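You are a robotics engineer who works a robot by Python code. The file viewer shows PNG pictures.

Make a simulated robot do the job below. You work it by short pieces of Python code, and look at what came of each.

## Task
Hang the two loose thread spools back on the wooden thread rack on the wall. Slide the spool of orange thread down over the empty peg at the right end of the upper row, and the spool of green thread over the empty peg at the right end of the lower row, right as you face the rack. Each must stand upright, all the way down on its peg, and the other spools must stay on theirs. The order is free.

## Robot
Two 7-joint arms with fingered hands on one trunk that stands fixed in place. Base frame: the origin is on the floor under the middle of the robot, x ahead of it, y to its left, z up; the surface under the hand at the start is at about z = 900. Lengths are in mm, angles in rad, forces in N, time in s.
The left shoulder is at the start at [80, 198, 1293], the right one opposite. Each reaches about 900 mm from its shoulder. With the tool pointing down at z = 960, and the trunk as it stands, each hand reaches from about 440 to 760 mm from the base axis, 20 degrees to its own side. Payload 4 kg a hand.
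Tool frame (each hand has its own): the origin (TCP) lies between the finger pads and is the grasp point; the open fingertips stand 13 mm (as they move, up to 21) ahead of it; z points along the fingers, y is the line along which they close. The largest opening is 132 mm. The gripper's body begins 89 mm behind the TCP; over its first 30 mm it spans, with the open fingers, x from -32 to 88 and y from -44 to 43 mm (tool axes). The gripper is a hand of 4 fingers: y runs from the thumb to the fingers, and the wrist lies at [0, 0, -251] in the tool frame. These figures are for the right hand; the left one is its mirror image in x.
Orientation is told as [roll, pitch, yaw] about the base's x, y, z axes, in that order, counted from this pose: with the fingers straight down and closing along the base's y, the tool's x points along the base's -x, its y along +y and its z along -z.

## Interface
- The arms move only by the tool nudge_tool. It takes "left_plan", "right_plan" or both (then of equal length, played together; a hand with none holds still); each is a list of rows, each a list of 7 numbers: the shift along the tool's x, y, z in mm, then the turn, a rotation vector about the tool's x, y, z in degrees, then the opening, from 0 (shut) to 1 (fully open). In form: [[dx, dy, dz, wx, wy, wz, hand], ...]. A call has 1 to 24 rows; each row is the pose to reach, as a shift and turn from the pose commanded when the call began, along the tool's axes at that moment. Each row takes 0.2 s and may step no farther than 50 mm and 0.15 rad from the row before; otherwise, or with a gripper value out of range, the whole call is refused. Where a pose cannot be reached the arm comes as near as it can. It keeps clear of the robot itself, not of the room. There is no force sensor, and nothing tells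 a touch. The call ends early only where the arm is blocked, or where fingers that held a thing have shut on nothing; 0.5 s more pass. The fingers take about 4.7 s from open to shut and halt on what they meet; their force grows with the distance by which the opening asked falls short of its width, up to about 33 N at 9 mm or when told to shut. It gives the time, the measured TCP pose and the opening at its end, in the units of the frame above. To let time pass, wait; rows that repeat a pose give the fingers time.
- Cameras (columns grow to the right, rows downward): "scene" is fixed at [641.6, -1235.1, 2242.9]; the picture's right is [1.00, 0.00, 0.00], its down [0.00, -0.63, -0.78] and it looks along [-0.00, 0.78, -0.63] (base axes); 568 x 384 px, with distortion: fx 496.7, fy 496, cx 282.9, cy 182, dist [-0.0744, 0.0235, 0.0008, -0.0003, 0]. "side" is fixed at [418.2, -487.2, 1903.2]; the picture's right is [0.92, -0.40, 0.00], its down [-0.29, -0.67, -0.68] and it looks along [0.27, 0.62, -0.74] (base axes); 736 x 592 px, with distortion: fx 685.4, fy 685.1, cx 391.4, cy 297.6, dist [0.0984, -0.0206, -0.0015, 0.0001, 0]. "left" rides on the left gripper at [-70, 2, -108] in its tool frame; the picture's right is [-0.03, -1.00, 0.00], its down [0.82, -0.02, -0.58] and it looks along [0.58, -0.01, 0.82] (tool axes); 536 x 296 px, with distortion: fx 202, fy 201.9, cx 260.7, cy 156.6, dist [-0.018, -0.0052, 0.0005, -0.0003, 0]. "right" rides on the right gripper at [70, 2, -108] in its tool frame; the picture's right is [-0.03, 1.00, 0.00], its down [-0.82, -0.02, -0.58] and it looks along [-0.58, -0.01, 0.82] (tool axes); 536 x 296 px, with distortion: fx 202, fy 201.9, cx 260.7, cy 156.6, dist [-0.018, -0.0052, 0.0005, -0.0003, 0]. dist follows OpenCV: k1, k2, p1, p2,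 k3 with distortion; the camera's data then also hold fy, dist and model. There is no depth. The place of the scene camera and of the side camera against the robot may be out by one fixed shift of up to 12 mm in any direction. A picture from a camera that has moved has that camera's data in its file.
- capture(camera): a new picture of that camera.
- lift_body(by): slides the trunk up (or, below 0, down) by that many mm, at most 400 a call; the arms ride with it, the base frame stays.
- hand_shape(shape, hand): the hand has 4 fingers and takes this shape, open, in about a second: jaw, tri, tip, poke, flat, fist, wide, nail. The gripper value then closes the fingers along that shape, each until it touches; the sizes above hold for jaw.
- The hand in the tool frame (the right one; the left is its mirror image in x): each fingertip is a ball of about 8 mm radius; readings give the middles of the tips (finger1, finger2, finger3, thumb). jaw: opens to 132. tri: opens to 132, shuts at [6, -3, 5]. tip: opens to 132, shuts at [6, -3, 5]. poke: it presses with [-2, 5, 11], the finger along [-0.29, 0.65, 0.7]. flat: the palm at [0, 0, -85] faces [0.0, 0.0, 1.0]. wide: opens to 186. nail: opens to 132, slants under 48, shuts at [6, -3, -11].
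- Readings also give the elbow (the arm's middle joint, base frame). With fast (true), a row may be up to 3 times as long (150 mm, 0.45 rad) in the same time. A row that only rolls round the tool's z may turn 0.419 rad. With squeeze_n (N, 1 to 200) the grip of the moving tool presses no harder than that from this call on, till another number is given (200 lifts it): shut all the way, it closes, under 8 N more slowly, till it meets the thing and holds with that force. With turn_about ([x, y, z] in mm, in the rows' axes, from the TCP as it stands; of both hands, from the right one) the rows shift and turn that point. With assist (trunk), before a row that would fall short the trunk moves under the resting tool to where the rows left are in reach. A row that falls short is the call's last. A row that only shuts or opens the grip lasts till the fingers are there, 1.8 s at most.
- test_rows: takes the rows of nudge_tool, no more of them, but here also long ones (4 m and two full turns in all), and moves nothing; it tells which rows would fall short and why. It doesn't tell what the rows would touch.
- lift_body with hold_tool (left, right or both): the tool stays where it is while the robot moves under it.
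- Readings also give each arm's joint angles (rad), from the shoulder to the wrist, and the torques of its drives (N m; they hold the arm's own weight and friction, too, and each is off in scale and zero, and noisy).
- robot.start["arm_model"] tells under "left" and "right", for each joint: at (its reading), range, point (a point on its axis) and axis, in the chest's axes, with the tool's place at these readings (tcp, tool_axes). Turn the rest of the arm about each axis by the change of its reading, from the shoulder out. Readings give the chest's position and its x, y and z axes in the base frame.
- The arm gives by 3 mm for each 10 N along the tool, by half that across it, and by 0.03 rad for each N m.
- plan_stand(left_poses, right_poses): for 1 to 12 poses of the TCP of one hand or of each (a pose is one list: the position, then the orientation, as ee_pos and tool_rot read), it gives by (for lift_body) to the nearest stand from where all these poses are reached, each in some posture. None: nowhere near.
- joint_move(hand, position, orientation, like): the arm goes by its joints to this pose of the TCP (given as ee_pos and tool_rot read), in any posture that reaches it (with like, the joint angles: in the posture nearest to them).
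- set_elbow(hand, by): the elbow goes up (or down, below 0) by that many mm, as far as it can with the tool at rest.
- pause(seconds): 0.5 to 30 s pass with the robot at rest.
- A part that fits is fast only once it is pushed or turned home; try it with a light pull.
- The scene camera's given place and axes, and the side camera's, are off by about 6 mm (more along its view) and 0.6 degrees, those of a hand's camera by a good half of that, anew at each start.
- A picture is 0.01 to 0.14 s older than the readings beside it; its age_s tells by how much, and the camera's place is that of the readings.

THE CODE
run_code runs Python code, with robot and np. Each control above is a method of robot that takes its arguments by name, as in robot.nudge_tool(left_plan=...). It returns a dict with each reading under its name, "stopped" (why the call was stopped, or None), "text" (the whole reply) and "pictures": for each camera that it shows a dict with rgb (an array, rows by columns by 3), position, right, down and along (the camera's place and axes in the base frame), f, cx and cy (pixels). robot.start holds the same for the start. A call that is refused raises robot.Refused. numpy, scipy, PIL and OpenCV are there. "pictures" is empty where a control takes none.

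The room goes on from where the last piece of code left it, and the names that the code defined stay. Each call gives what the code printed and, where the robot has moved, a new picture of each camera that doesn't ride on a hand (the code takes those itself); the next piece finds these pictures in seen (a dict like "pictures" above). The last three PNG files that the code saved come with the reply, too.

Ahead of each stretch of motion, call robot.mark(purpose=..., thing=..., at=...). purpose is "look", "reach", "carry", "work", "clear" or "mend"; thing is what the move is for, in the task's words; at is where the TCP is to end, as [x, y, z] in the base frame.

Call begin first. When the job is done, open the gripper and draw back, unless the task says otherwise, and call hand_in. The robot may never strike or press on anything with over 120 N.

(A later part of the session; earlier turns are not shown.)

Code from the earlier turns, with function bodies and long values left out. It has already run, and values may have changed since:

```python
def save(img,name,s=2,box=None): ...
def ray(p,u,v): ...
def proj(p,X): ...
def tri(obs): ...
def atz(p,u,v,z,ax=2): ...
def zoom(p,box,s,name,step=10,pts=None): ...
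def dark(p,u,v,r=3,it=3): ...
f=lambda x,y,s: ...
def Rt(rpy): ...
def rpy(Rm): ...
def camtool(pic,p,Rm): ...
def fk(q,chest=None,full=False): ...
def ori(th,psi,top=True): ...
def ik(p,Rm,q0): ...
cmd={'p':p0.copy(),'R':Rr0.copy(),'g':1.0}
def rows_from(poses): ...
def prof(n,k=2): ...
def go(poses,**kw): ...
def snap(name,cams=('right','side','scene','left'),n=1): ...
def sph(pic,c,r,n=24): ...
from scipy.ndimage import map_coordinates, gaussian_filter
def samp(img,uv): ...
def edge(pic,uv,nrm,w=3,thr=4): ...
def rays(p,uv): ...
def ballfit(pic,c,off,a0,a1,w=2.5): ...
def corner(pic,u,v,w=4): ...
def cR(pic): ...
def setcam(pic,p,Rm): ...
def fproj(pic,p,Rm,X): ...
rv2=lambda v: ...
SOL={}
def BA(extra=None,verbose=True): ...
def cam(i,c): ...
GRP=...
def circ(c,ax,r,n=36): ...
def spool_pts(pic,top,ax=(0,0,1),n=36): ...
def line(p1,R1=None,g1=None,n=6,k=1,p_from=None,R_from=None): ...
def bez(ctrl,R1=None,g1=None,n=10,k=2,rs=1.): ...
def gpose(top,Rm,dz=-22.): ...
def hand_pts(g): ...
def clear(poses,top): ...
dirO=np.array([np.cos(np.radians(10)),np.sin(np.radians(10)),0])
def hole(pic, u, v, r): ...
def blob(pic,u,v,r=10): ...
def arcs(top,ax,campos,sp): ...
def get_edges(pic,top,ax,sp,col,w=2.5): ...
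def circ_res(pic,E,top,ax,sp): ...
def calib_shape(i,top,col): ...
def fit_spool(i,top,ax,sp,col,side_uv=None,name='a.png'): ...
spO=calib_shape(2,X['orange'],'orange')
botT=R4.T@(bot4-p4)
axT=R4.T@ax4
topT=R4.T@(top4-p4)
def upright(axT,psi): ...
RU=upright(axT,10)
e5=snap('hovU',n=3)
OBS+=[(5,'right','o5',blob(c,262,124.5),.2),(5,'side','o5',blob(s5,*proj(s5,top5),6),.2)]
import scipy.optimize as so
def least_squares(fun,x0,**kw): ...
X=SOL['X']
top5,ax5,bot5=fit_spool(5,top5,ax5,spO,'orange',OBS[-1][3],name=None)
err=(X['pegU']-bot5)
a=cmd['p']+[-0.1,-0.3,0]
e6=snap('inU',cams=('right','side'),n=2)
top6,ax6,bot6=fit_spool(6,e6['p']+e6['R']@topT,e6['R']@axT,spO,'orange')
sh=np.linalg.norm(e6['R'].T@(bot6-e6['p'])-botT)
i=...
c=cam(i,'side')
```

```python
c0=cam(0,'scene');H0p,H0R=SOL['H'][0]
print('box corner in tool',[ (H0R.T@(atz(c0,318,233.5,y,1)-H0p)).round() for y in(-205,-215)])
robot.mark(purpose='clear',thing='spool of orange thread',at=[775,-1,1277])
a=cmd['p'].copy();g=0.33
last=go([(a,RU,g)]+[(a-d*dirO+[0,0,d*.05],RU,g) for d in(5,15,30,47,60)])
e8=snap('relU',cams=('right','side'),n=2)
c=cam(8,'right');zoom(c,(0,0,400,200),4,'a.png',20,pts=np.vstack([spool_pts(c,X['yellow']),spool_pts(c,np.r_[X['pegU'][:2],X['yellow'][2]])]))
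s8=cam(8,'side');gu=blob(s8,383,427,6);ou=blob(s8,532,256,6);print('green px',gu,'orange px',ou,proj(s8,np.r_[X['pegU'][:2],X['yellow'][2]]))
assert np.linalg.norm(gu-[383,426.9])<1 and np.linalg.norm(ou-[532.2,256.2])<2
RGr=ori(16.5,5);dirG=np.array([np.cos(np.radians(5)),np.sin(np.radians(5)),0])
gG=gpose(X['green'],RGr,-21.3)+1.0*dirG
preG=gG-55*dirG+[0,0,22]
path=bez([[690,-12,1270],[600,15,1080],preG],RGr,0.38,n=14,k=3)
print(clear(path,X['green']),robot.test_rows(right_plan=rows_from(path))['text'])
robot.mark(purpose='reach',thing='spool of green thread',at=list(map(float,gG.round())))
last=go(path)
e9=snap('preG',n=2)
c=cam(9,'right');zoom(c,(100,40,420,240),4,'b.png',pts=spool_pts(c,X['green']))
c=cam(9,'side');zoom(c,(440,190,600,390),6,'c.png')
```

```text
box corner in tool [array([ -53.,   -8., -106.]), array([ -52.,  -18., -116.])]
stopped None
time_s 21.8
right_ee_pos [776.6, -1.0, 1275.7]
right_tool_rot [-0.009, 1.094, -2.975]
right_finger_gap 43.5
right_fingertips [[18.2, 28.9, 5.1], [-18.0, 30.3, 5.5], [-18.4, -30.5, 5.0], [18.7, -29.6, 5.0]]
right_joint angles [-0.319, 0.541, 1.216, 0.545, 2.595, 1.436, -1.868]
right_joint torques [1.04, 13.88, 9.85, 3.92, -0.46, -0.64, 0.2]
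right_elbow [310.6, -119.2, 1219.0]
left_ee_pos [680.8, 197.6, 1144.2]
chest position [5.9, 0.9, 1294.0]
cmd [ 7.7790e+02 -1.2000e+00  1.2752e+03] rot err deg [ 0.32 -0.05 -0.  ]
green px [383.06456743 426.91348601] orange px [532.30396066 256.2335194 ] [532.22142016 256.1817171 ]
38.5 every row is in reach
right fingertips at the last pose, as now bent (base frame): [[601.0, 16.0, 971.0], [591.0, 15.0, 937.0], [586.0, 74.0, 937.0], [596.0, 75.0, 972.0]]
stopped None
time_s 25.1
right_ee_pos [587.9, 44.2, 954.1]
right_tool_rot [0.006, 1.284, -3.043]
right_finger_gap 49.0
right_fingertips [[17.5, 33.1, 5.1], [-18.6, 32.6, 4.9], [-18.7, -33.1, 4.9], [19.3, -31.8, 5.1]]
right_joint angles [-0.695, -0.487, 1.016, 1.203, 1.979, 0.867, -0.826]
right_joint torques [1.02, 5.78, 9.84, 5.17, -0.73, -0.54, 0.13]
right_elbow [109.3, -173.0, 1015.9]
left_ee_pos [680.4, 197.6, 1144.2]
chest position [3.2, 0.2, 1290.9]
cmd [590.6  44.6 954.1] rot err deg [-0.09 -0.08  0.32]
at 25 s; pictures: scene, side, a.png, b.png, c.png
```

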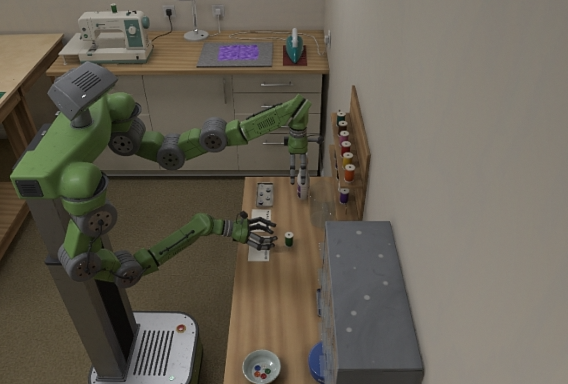

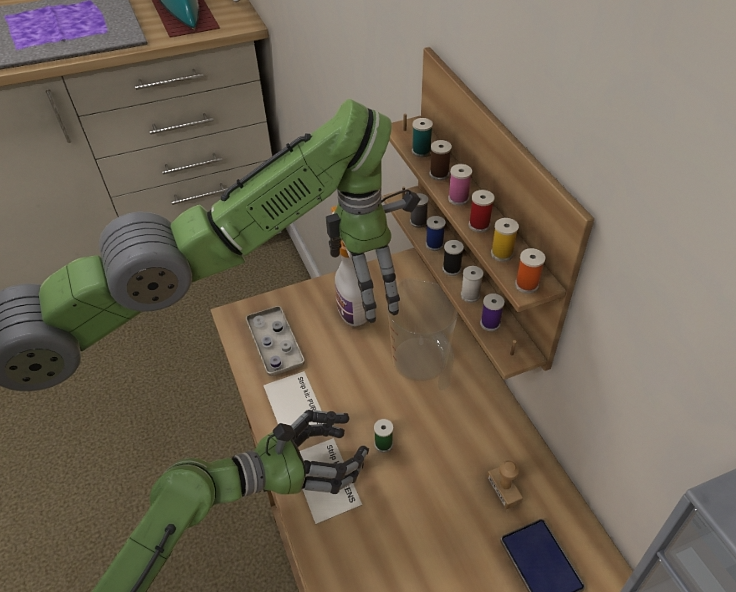

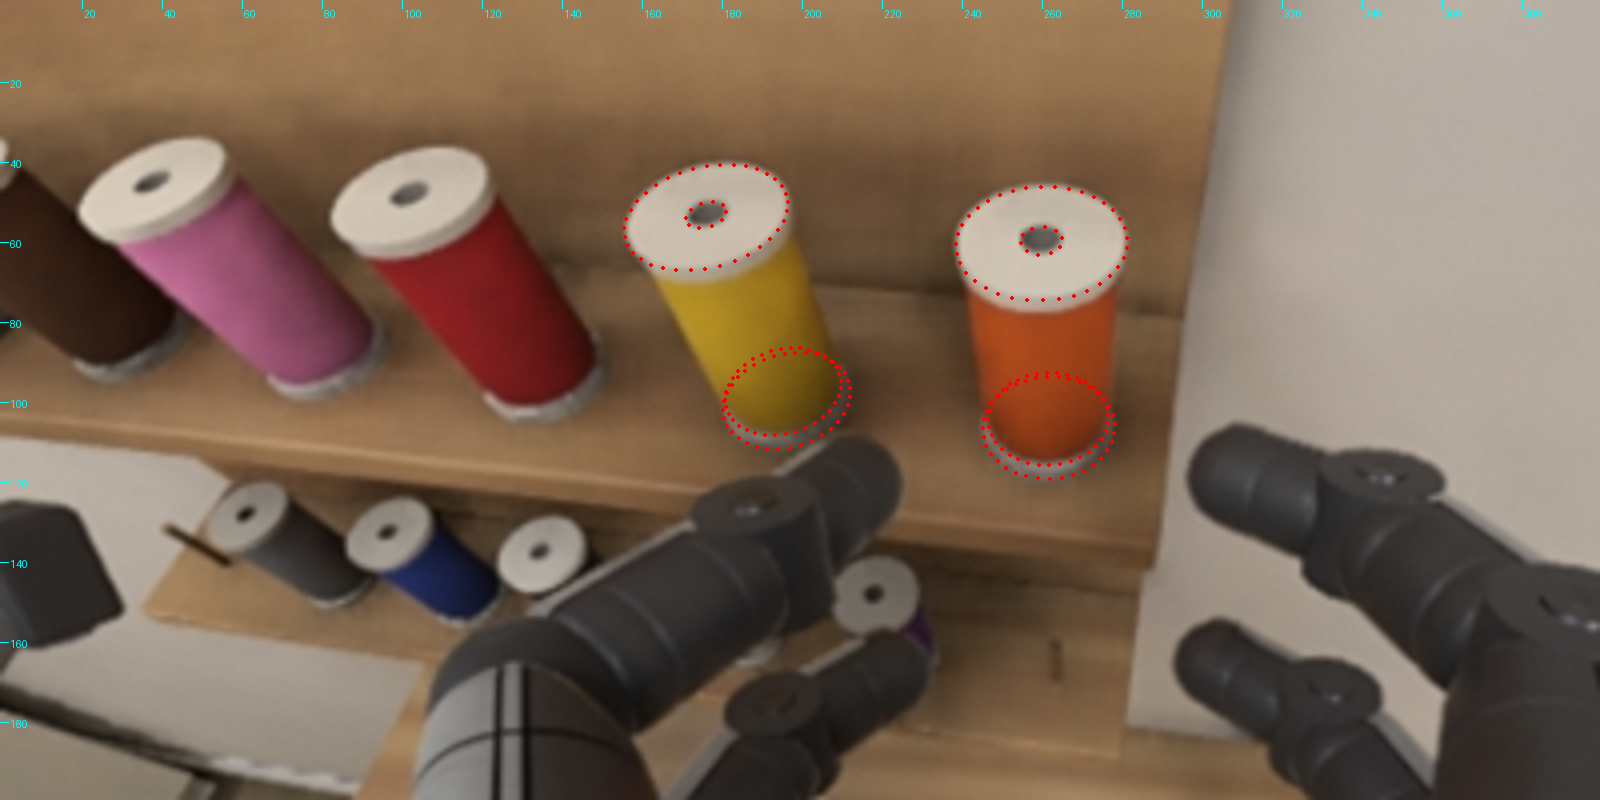

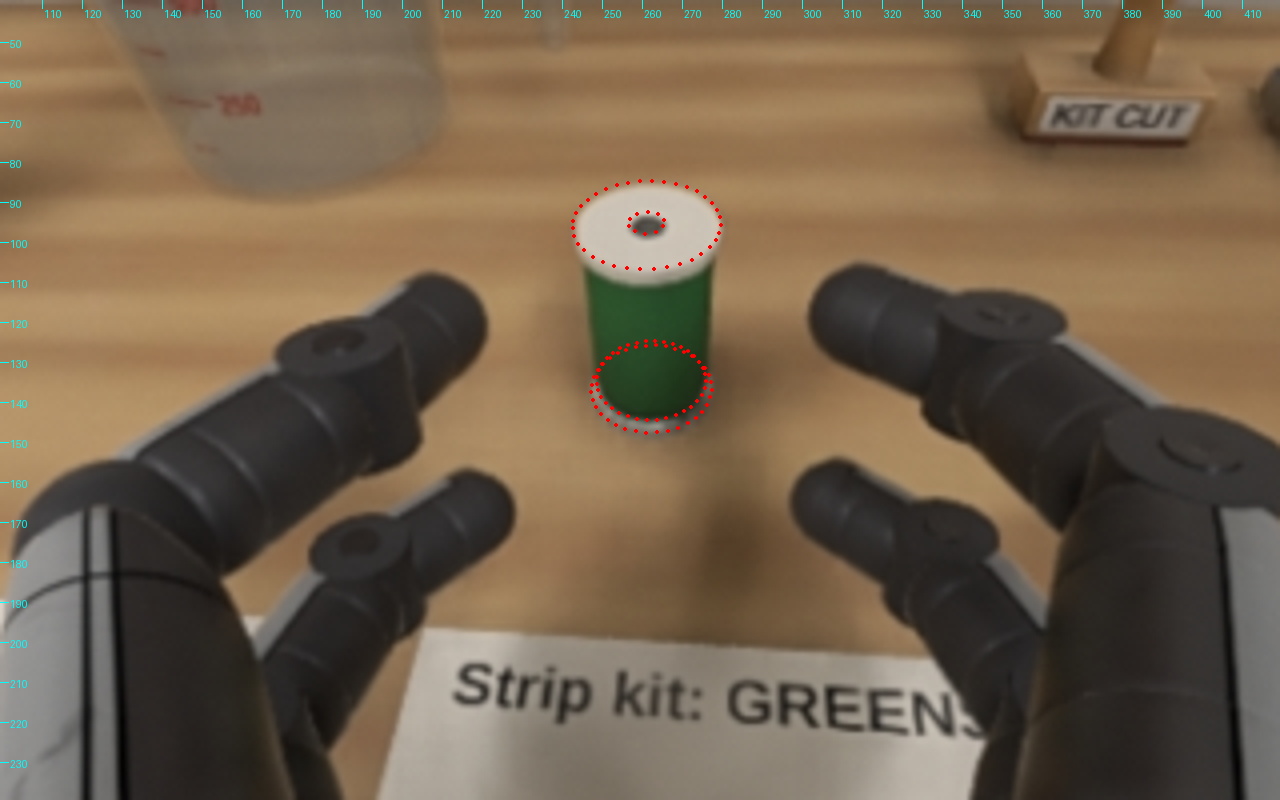

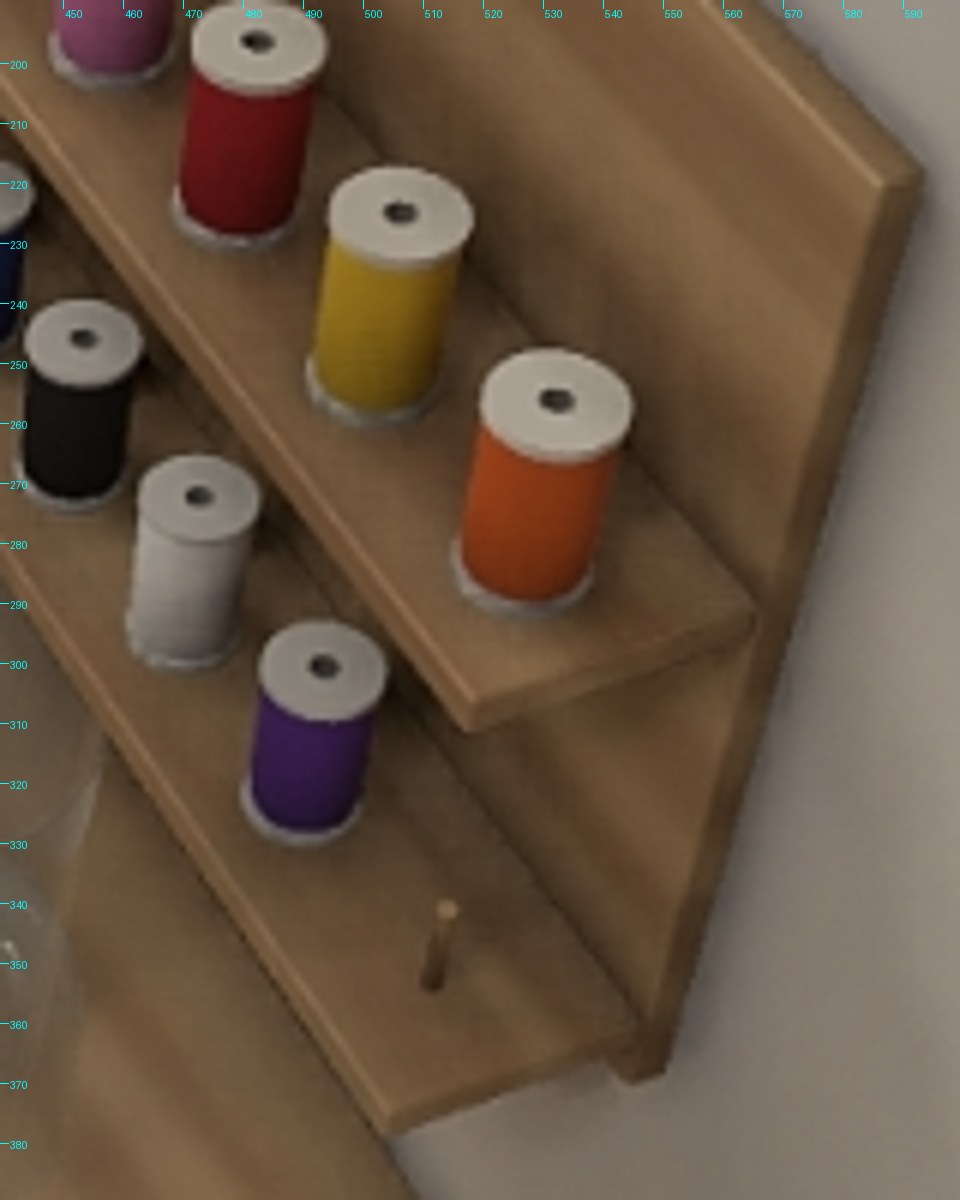

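```python
tgt=gG-np.array([-2.2,-0.3,0.4])
last=go(bez([tgt-28*dirG+[0,0,4],tgt],n=6,k=2))
e10=snap('atG',cams=('right','side'),n=3)
top10,ax10,bot10=fit_spool(10,X['green'],[0,0,1.],spO,'green',name='a.png')
tt=e10['R'].T@(top10-e10['p']);want=RGr.T@(X['green']-gG);print('top in tool',tt.round(1),'want',want.round(1))
if np.linalg.norm(tt-want)<1.8:
    last=go([(cmd['p'],cmd['R'],0.0)],squeeze_n=7)
    e11=snap('gripG',cams=('right','side'),n=2)
    top11,ax11,bot11=fit_spool(11,X['green'],[0,0,1.],spO,'green',name='b.png')
```

```text
stopped None
time_s 26.5
right_ee_pos [644.5, 49.3, 933.4]
right_tool_rot [0.005, 1.282, -3.045]
right_finger_gap 49.0
right_fingertips [[17.5, 33.1, 5.1], [-18.6, 32.6, 4.9], [-18.7, -33.1, 4.9], [19.3, -31.8, 5.1]]
right_joint angles [-0.609, -0.265, 0.908, 1.016, 2.016, 0.737, -0.773]
right_joint torques [0.9, 7.53, 10.13, 5.07, -0.64, -0.55, 0.13]
right_elbow [150.8, -150.4, 1014.5]
left_ee_pos [680.6, 197.7, 1144.1]
chest position [3.7, 0.4, 1290.9]
cmd [647.6  49.7 931.7] rot err deg [-0.09  0.04  0.26]
10 top [649.51  49.9  952.15] bot [649.77  49.87 902.15] tilt deg [-0.29  0.04] rms 0.11 | tool top [19.41 -0.11 -0.5 ] bot [-28.44  -0.13  13.98]
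top in tool [19.4 -0.1 -0.5] want [20.1  0.  -2. ]
stopped None
time_s 28.3
right_ee_pos [644.3, 49.7, 933.7]
right_tool_rot [0.005, 1.282, -3.045]
right_finger_gap 24.5
right_fingertips [[18.3, 21.1, 4.5], [-17.9, 19.9, 5.1], [-17.3, -19.8, 5.0], [18.3, -17.9, 4.9]]
right_joint angles [-0.611, -0.265, 0.908, 1.016, 2.016, 0.737, -0.775]
right_joint torques [0.62, 7.86, 9.55, 4.82, -0.7, -0.56, 0.19]
right_elbow [150.8, -150.4, 1014.5]
left_ee_pos [680.5, 197.6, 1144.2]
chest position [3.5, 0.3, 1290.9]
cmd [647.6  49.7 931.7] rot err deg [-0.09  0.04  0.26]
11 top [648.55  48.57 952.76] bot [649.81  50.34 902.81] tilt deg [-1.45 -2.03] rms 0.08 | tool top [19.45  1.54 -1.47] bot [-28.03  -0.18  14.12]
at 28 s; pictures: scene, side, a.png, b.png
```

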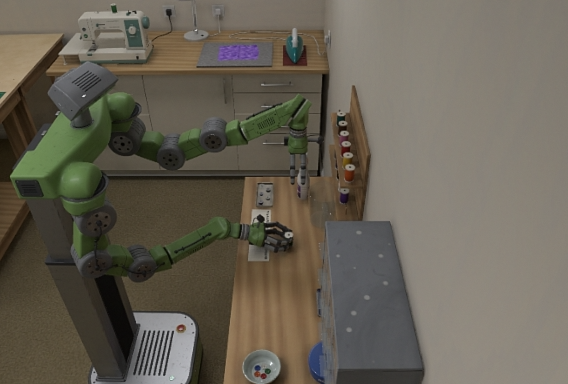

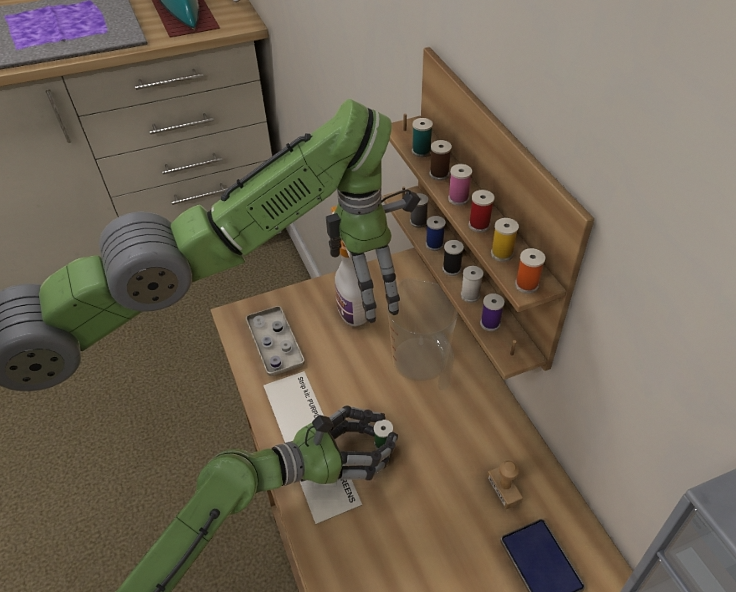

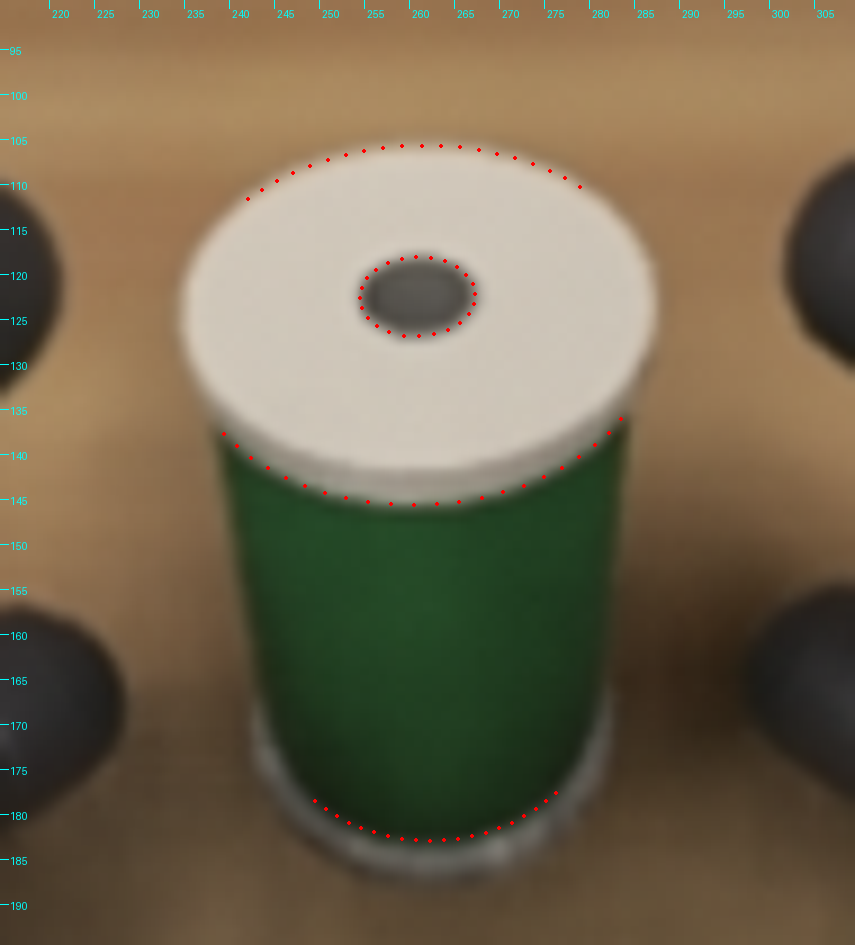

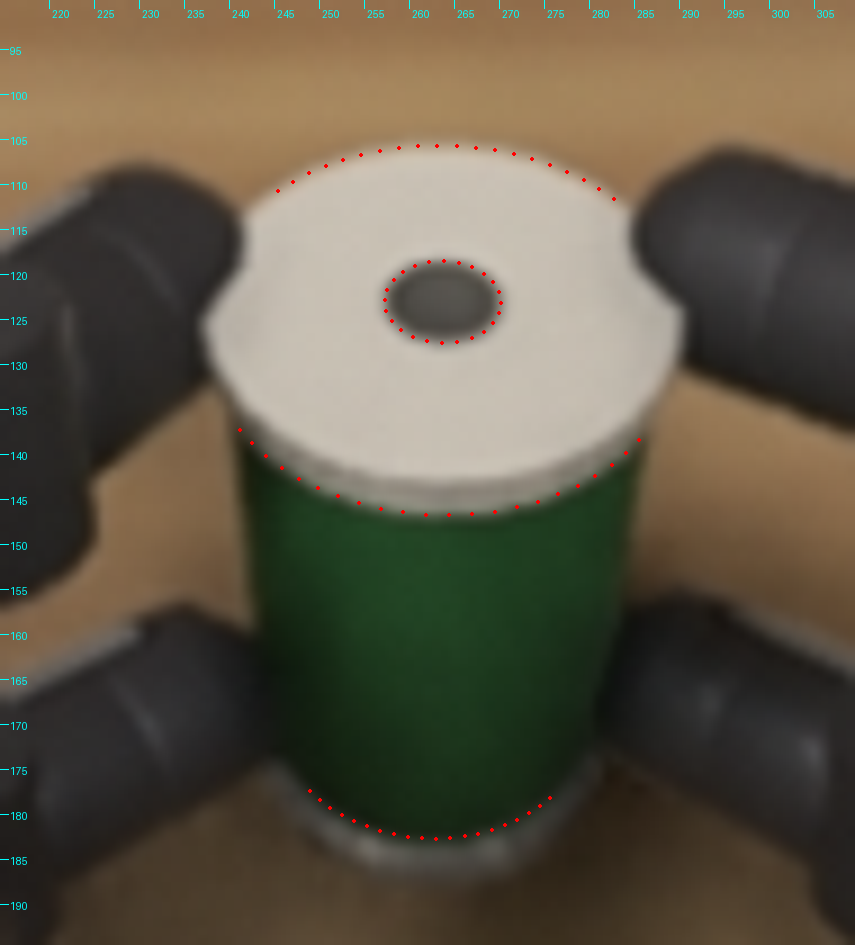

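```python
print('jug handle',tri([(cam(4,'right'),222,236),(cam(5,'right'),225,246),(cam(4,'side'),449,355)]))
robot.mark(purpose='carry',thing='spool of green thread',at=[835,9,1124])
a0=cmd['p'].copy();RC=ori(15,10)
path=bez([a0+[0,0,70],[735,-5,1030],[772,-2,1100]],RC,0.,n=11,k=3)
last=go(path)
e12=snap('preL',n=3)
tT=e11['R'].T@(top11-e11['p']);aT=e11['R'].T@ax11
top12,ax12,bot12=fit_spool(12,e12['p']+e12['R']@tT,e12['R']@aT+[-.04,0,0],spO,'green',name='c.png')
c=cam(12,'right');zoom(c,(0,0,400,240),4,'a.png',20,pts=np.vstack([spool_pts(c,X['purple']),proj(c,[X['pegL'],X['pegL']-[0,0,28]])]))
c=cam(12,'side');zoom(c,(420,260,570,410),7,'b.png',pts=spool_pts(c,top12,ax12))
```

```text
jug handle (array([ 774.3,   75.7, 1037.1]), [8.9, 7.2, 3.9])
stopped None
time_s 31.0
right_ee_pos [768.3, -3.9, 1100.9]
right_tool_rot [0.001, 1.307, -2.967]
right_finger_gap 24.5
right_fingertips [[18.3, 21.1, 4.5], [-17.9, 19.9, 5.1], [-17.3, -19.8, 5.0], [18.8, -19.0, 5.2]]
right_joint angles [-0.328, 0.026, 1.168, 0.74, 2.698, 0.742, -1.52]
right_joint torques [1.18, 10.95, 11.02, 5.26, -0.38, -0.83, 0.13]
right_elbow [244.5, -141.7, 1095.0]
left_ee_pos [680.8, 197.6, 1144.1]
chest position [3.5, 0.4, 1290.3]
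cmd [ 772.   -2. 1100.] rot err deg [-0.03  0.11 -0.05]
12 top [ 771.89   -4.72 1120.3 ] bot [ 774.04   -2.56 1070.39] tilt deg [-2.47 -2.49] rms 0.11 | tool top [19.61  1.44 -1.78] bot [-27.92  -0.34  13.63]
at 31 s; pictures: scene, side, c.png, a.png, b.png
```

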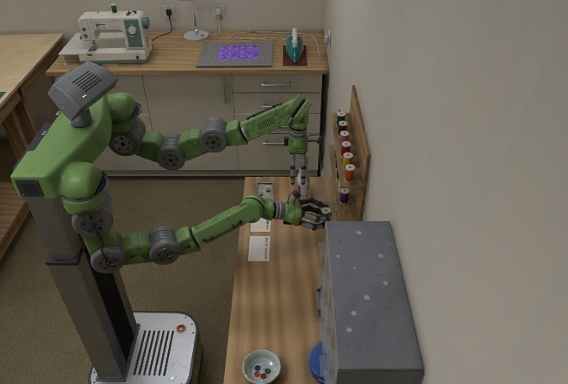

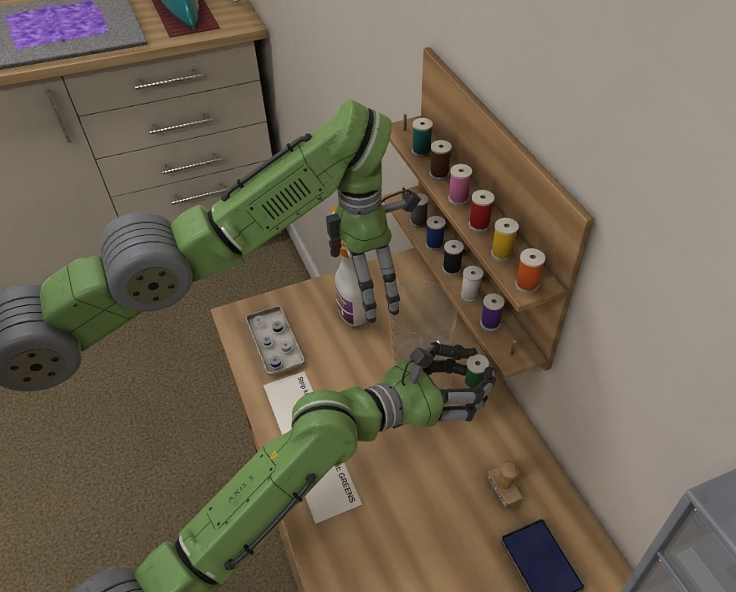

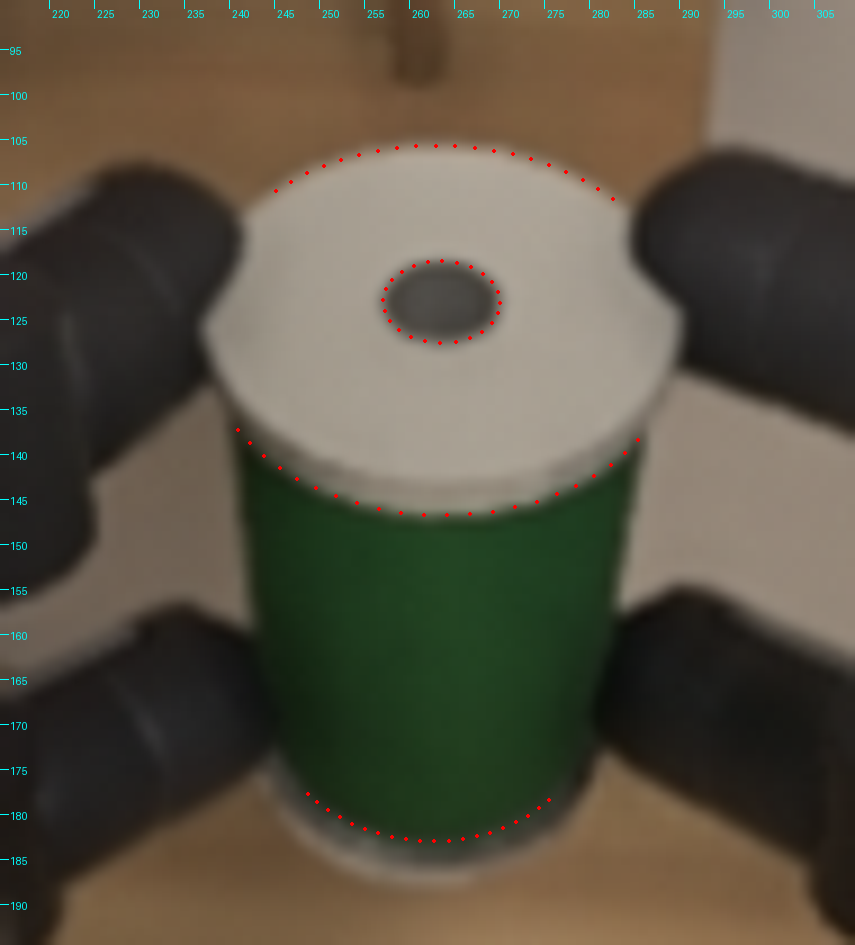

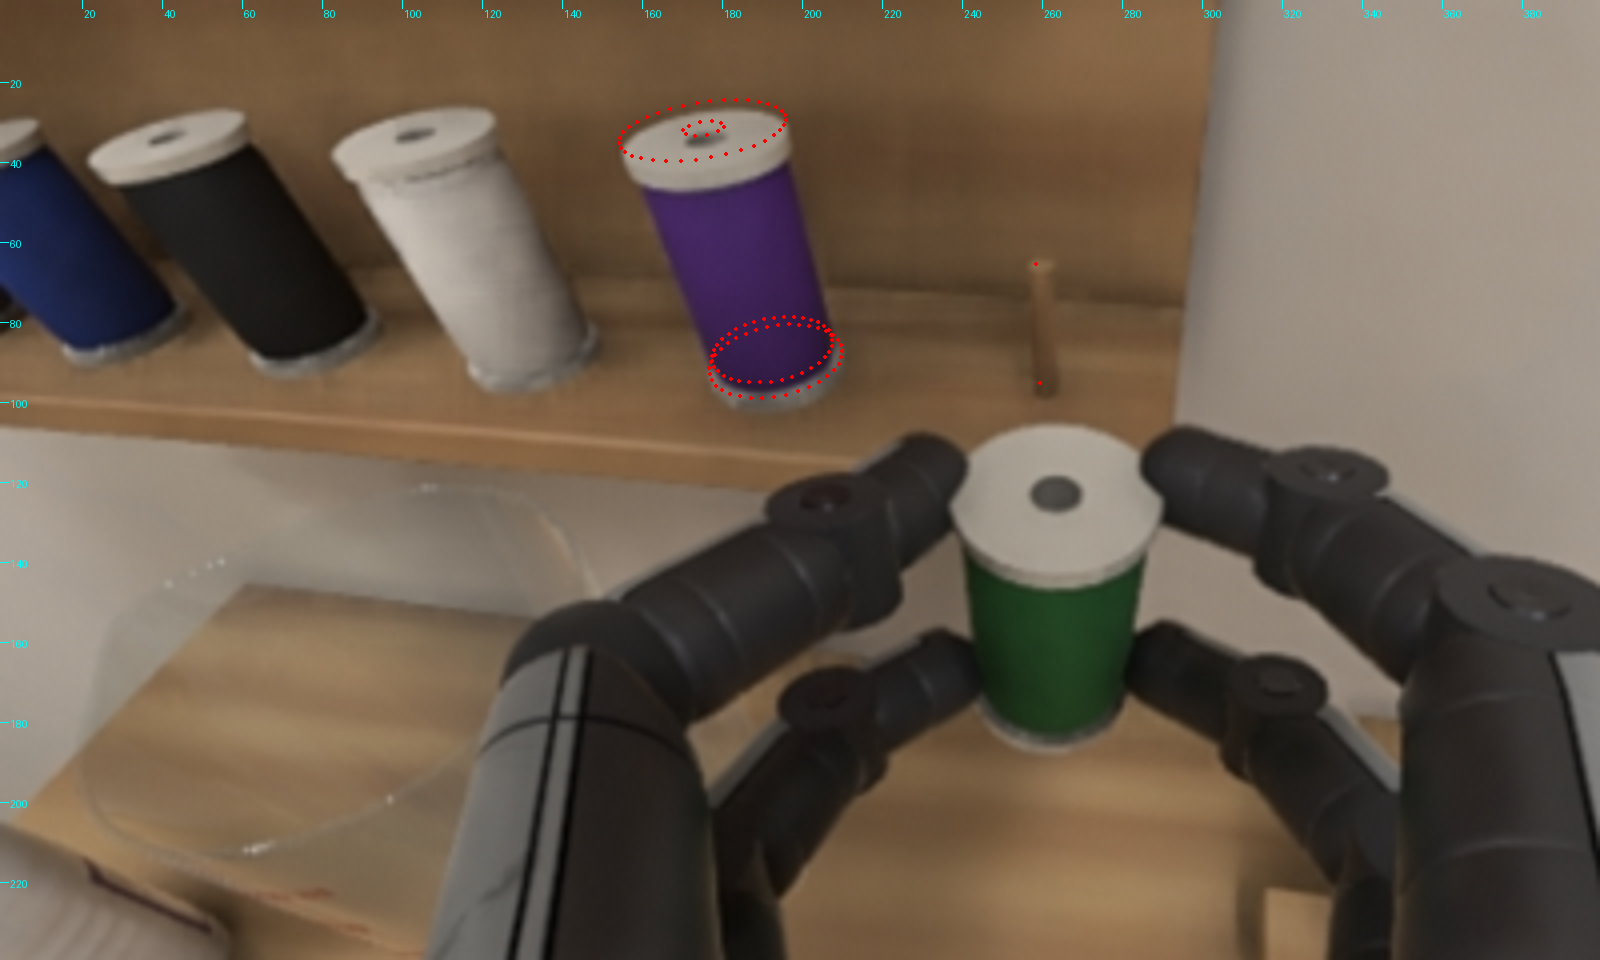

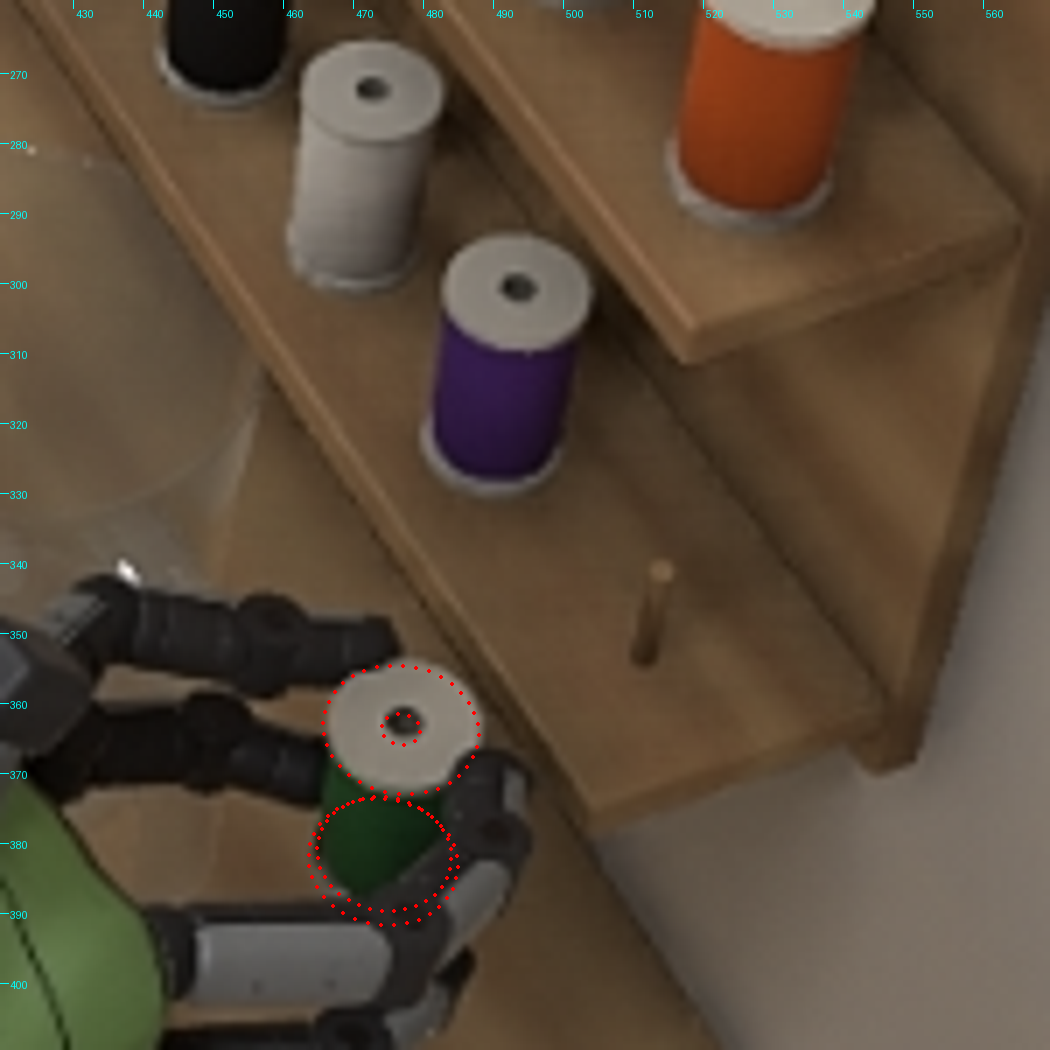

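```python
def bright(pic,u,v,rx,ry):
    g=np.asarray(pic['rgb'],float).mean(2)
    for _ in range(5):
        yy,xx=np.mgrid[-ry:ry+.01:.1,-rx:rx+.01:.1];m=(xx/rx)**2+(yy/ry)**2<=1
        G=map_coordinates(g,[v+yy,u+xx],order=1);w=np.clip(G-np.percentile(G[m],55),0,None)*m
        u+=(w*xx).sum()/w.sum();v+=(w*yy).sum()/w.sum()
    return np.array([u,v])
c=cam(12,'right');s=cam(12,'side');c8=cam(8,'right')
pl=bright(c,259.8,65.7,5,3);pls=bright(e9['pics']['side'],514,341,3,2.5);print(pl,pls)
OBS=[o for o in OBS if not(isinstance(o[2],str) and o[2]=='pegL' and o[1]=='side')]
OBS+=[(12,'right','pegL',pl,.25),(9,'side','pegL',pls,.25)]
for k,uv in[('purple',(175.8,34.3)),('white',(103,33)),('black',(41,33.8))]: OBS.append((12,'right',k,blob(c,*uv,7),.25))
OBS.append((12,'side','white',blob(s,472.7,272.2,6),.2))
for k in['purple','black','blue']: OBS.append((8,'right',k,blob(c8,*proj(c8,X[k]),7),.25))
for k in['yellow','red','pink']: OBS.append((8,'right',k,blob(c8,*proj(c8,X[k]),9),.25))
for i in(9,10): OBS.append((i,'right','green',blob(cam(i,'right'),*proj(cam(i,'right'),X['green']),10),.25))
g12=blob(s,477.3,362.5,6)
OBS+=[(12,'right','g12',blob(c,263.5,123),.2),(12,'side','g12',g12,.2)]
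GRP[4]=(['pegU','pegUb'],0,.3);GRP[5]=(['pegU','pegUb'],1,.3);GRP[6]=(['purple','black','blue','white'],2,.3)
BA();X=SOL['X']
top12,ax12,bot12=fit_spool(12,top12,ax12,spO,'green',g12,name=None)
p12,R12=SOL['H'][12];print('off',p12-cmd['p'])
zoom(c,(240,55,285,105),16,'a.png',5,pts=[pl])
```

```text
[259.64848522  66.06304457] [514.02154549 341.13426341]
cost 24.780127225416525 n 168 2
corr [[ 4.9 -5.6 -0.7 -5.   0.6 -2.9]
 [ 1.5 -2.9 -2.1 -4.2  5.3  4.7]
 [ 2.1 -0.6 -0.8 -2.6 -6.4  4.1]
 [-0.4 -0.1  1.5 -2.   0.5 -0.6]] sd mount [0.3 0.3 0.3 1.4 1.5 1.2]
hand corr [[-0.  -0.2 -0.2 -0.4  0.2 -0.5]
 [ 0.1  0.2 -0.2 -0.6  0.6 -0.1]
 [ 0.  -0.1  0.3  0.2  0.   0. ]
 [ 0.   0.1  0.1  0.1  0.  -0. ]
 [-0.2  0.3 -0.   0.7 -0.   0.5]
 [ 0.  -0.   0.  -0.   0.   0.2]
 [ 0.   0.   0.   0.   0.   0. ]
 [ 0.   0.   0.   0.   0.   0. ]
 [-0.2 -0.3  0.  -0.5  0.3  0.3]
 [ 0.2 -0.4  0.2 -0.  -0.2 -0.3]
 [-0.2  0.2 -0.2 -0.1 -0.   0. ]
 [ 0.   0.   0.   0.   0.   0. ]
 [ 0.3  0.2  0.  -0.3  0.4 -0.7]]
G_fl [577.3  93.3 901.4] [0.6 0.7 0.8]
G_nl [501.7  93.2 901.3] [0.5 0.8 0.8]
G_nr [502.2 -33.2 901.3] [0.8 0.9 0.8]
P_fl [576.3 244.  901.4] [0.9 1.1 0.8]
P_fr [577.4 116.9 901.3] [0.6 0.7 0.8]
P_nl [501.5 242.8 901.3] [0.9 1.1 0.8]
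P_nr [501.7 116.7 901.3] [0.5 0.8 0.8]
black [ 841.9  205.5 1141.7] [0.6 0.7 0.6]
blue [ 842.1  270.5 1141.7] [0.7 0.9 0.6]
brown [ 842.   270.5 1291.2] [0.8 1.  0.6]
g12 [ 773.3   -3.7 1120. ] [0.5 0.4 0.6]
green [649.4  49.9 951.6] [0.3 0.3 0.4]
o4 [ 774.3   10.1 1264.3] [0.5 0.4 0.6]
o5 [ 842.5   10.3 1325.1] [0.7 0.4 0.8]
orange [665.1 -19.9 951.6] [0.4 0.3 0.4]
orange0 [609.9 -99.8 951.6] [0.3 0.3 0.5]
pad_fl [ 813.2 -168.   911.8] [1.  0.6 0.9]
pad_fr [ 813.2 -271.7  911.8] [0.9 0.6 0.9]
pad_nl [ 746.  -168.2  911.9] [0.8 0.6 0.9]
pad_nr [ 745.7 -272.3  911.7] [1.1 0.9 1. ]
pegL [ 841.5   10.1 1119.7] [0.6 0.4 0.5]
pegU [ 841.9   10.3 1269.5] [0.7 0.4 0.6]
pegUb [ 842.1   10.3 1239.7] [0.7 0.5 0.8]
pink [ 842.2  205.5 1291.1] [0.6 0.9 0.5]
purple [ 842.    75.5 1141.6] [0.5 0.4 0.5]
red [ 842.1  140.5 1291.2] [0.5 0.6 0.5]
teal [ 841.9  335.2 1291.2] [0.8 1.2 0.6]
white [ 841.6  139.9 1141.8] [0.6 0.6 0.5]
yellow [ 842.    75.4 1291.3] [0.6 0.5 0.5]
12 top [ 772.67   -3.79 1120.67] bot [ 774.75   -1.6  1070.76] tilt deg [-2.39 -2.51] rms 0.12 | tool top [19.63  1.38 -1.76] bot [-27.92  -0.4   13.59]
off [-2.93593428 -1.0146623   1.26123544]
at 31 s; pictures: a.png
```

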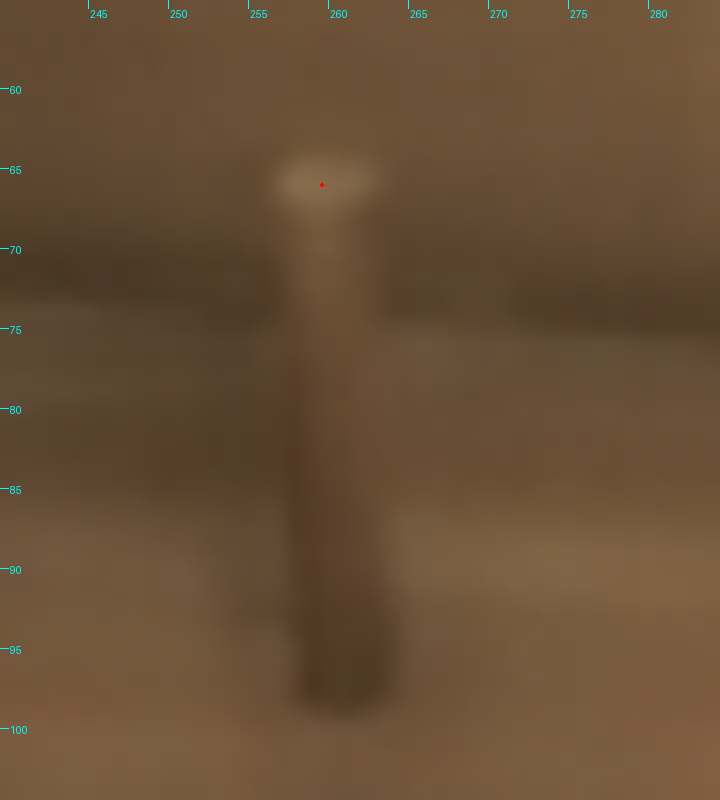

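```python
pegL=np.array([841.8,10.2,1119.7])
botT=R12.T@(bot12-p12);axT=R12.T@ax12;topT=R12.T@(top12-p12)
RL=upright(axT,10);off=np.array([-2.9,-0.7,1.5])
hov=pegL+[0,0,5.5]-RL@botT-off
path=bez([[785,0,hov[2]+3],[805,4,hov[2]+6],hov],RL,0.,n=8,k=3,rs=.8)
for p,Rm,g in path:print((p+off+Rm@botT).round())
print('purple clearance',[clear([(hov+off-[0,0,34],RL,g)],X['purple']) for g in(.19,.33)])
tr=robot.test_rows(right_plan=rows_from(path+[(hov-[0,0,34],RL,0.)]))['text'];print(tr)
assert 'every row' in tr
last=go(path)
e13=snap('hovL',n=3)
top13,ax13,bot13=fit_spool(13,e13['p']+e13['R']@topT,e13['R']@axT,spO,'green',name=None)
c=cam(13,'right');zoom(c,(0,30,400,270),4,'a.png',20,pts=np.vstack([spool_pts(c,X['white']),spool_pts(c,X['black']),spool_pts(c,X['purple'])]))
c=cam(13,'side');zoom(c,(455,270,575,390),9,'b.png',pts=spool_pts(c,top13,ax13))
```

```text
[ 7.760e+02 -1.000e+00  1.076e+03]
[ 7.780e+02 -1.000e+00  1.086e+03]
[ 784.   -0. 1100.]
[7.940e+02 1.000e+00 1.117e+03]
[ 812.    5. 1127.]
[ 827.    7. 1127.]
[ 837.    9. 1126.]
[ 842.   10. 1125.]
purple clearance [np.float64(10.9), np.float64(6.3)]
every row is in reach
right fingertips at the last pose, as now bent (base frame): [[852.0, -8.0, 1138.0], [841.0, -10.0, 1104.0], [833.0, 29.0, 1103.0], [845.0, 31.0, 1137.0]]
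stopped None
time_s 33.0
right_ee_pos [839.0, 10.5, 1155.8]
right_tool_rot [0.109, 1.256, -2.862]
right_finger_gap 24.5
right_fingertips [[18.3, 21.1, 4.5], [-17.9, 19.9, 5.1], [-17.3, -19.8, 5.0], [18.8, -19.0, 5.2]]
right_joint angles [-0.314, 0.473, 0.988, 0.483, 2.705, 0.812, -1.599]
right_joint torques [0.82, 14.07, 11.12, 5.12, -0.37, -0.78, 0.15]
right_elbow [314.7, -122.3, 1159.2]
left_ee_pos [680.9, 197.7, 1144.0]
chest position [6.1, 0.4, 1290.3]
cmd [ 840.3   10.8 1154.4] rot err deg [0.1  0.07 0.11]
13 top [ 843.24   10.51 1175.27] bot [ 843.08   10.4  1125.27] tilt deg [0.19 0.12] rms 0.1 | tool top [19.77  1.39 -2.01] bot [-27.83  -0.22  13.21]
at 33 s; pictures: scene, side, a.png, b.png
```

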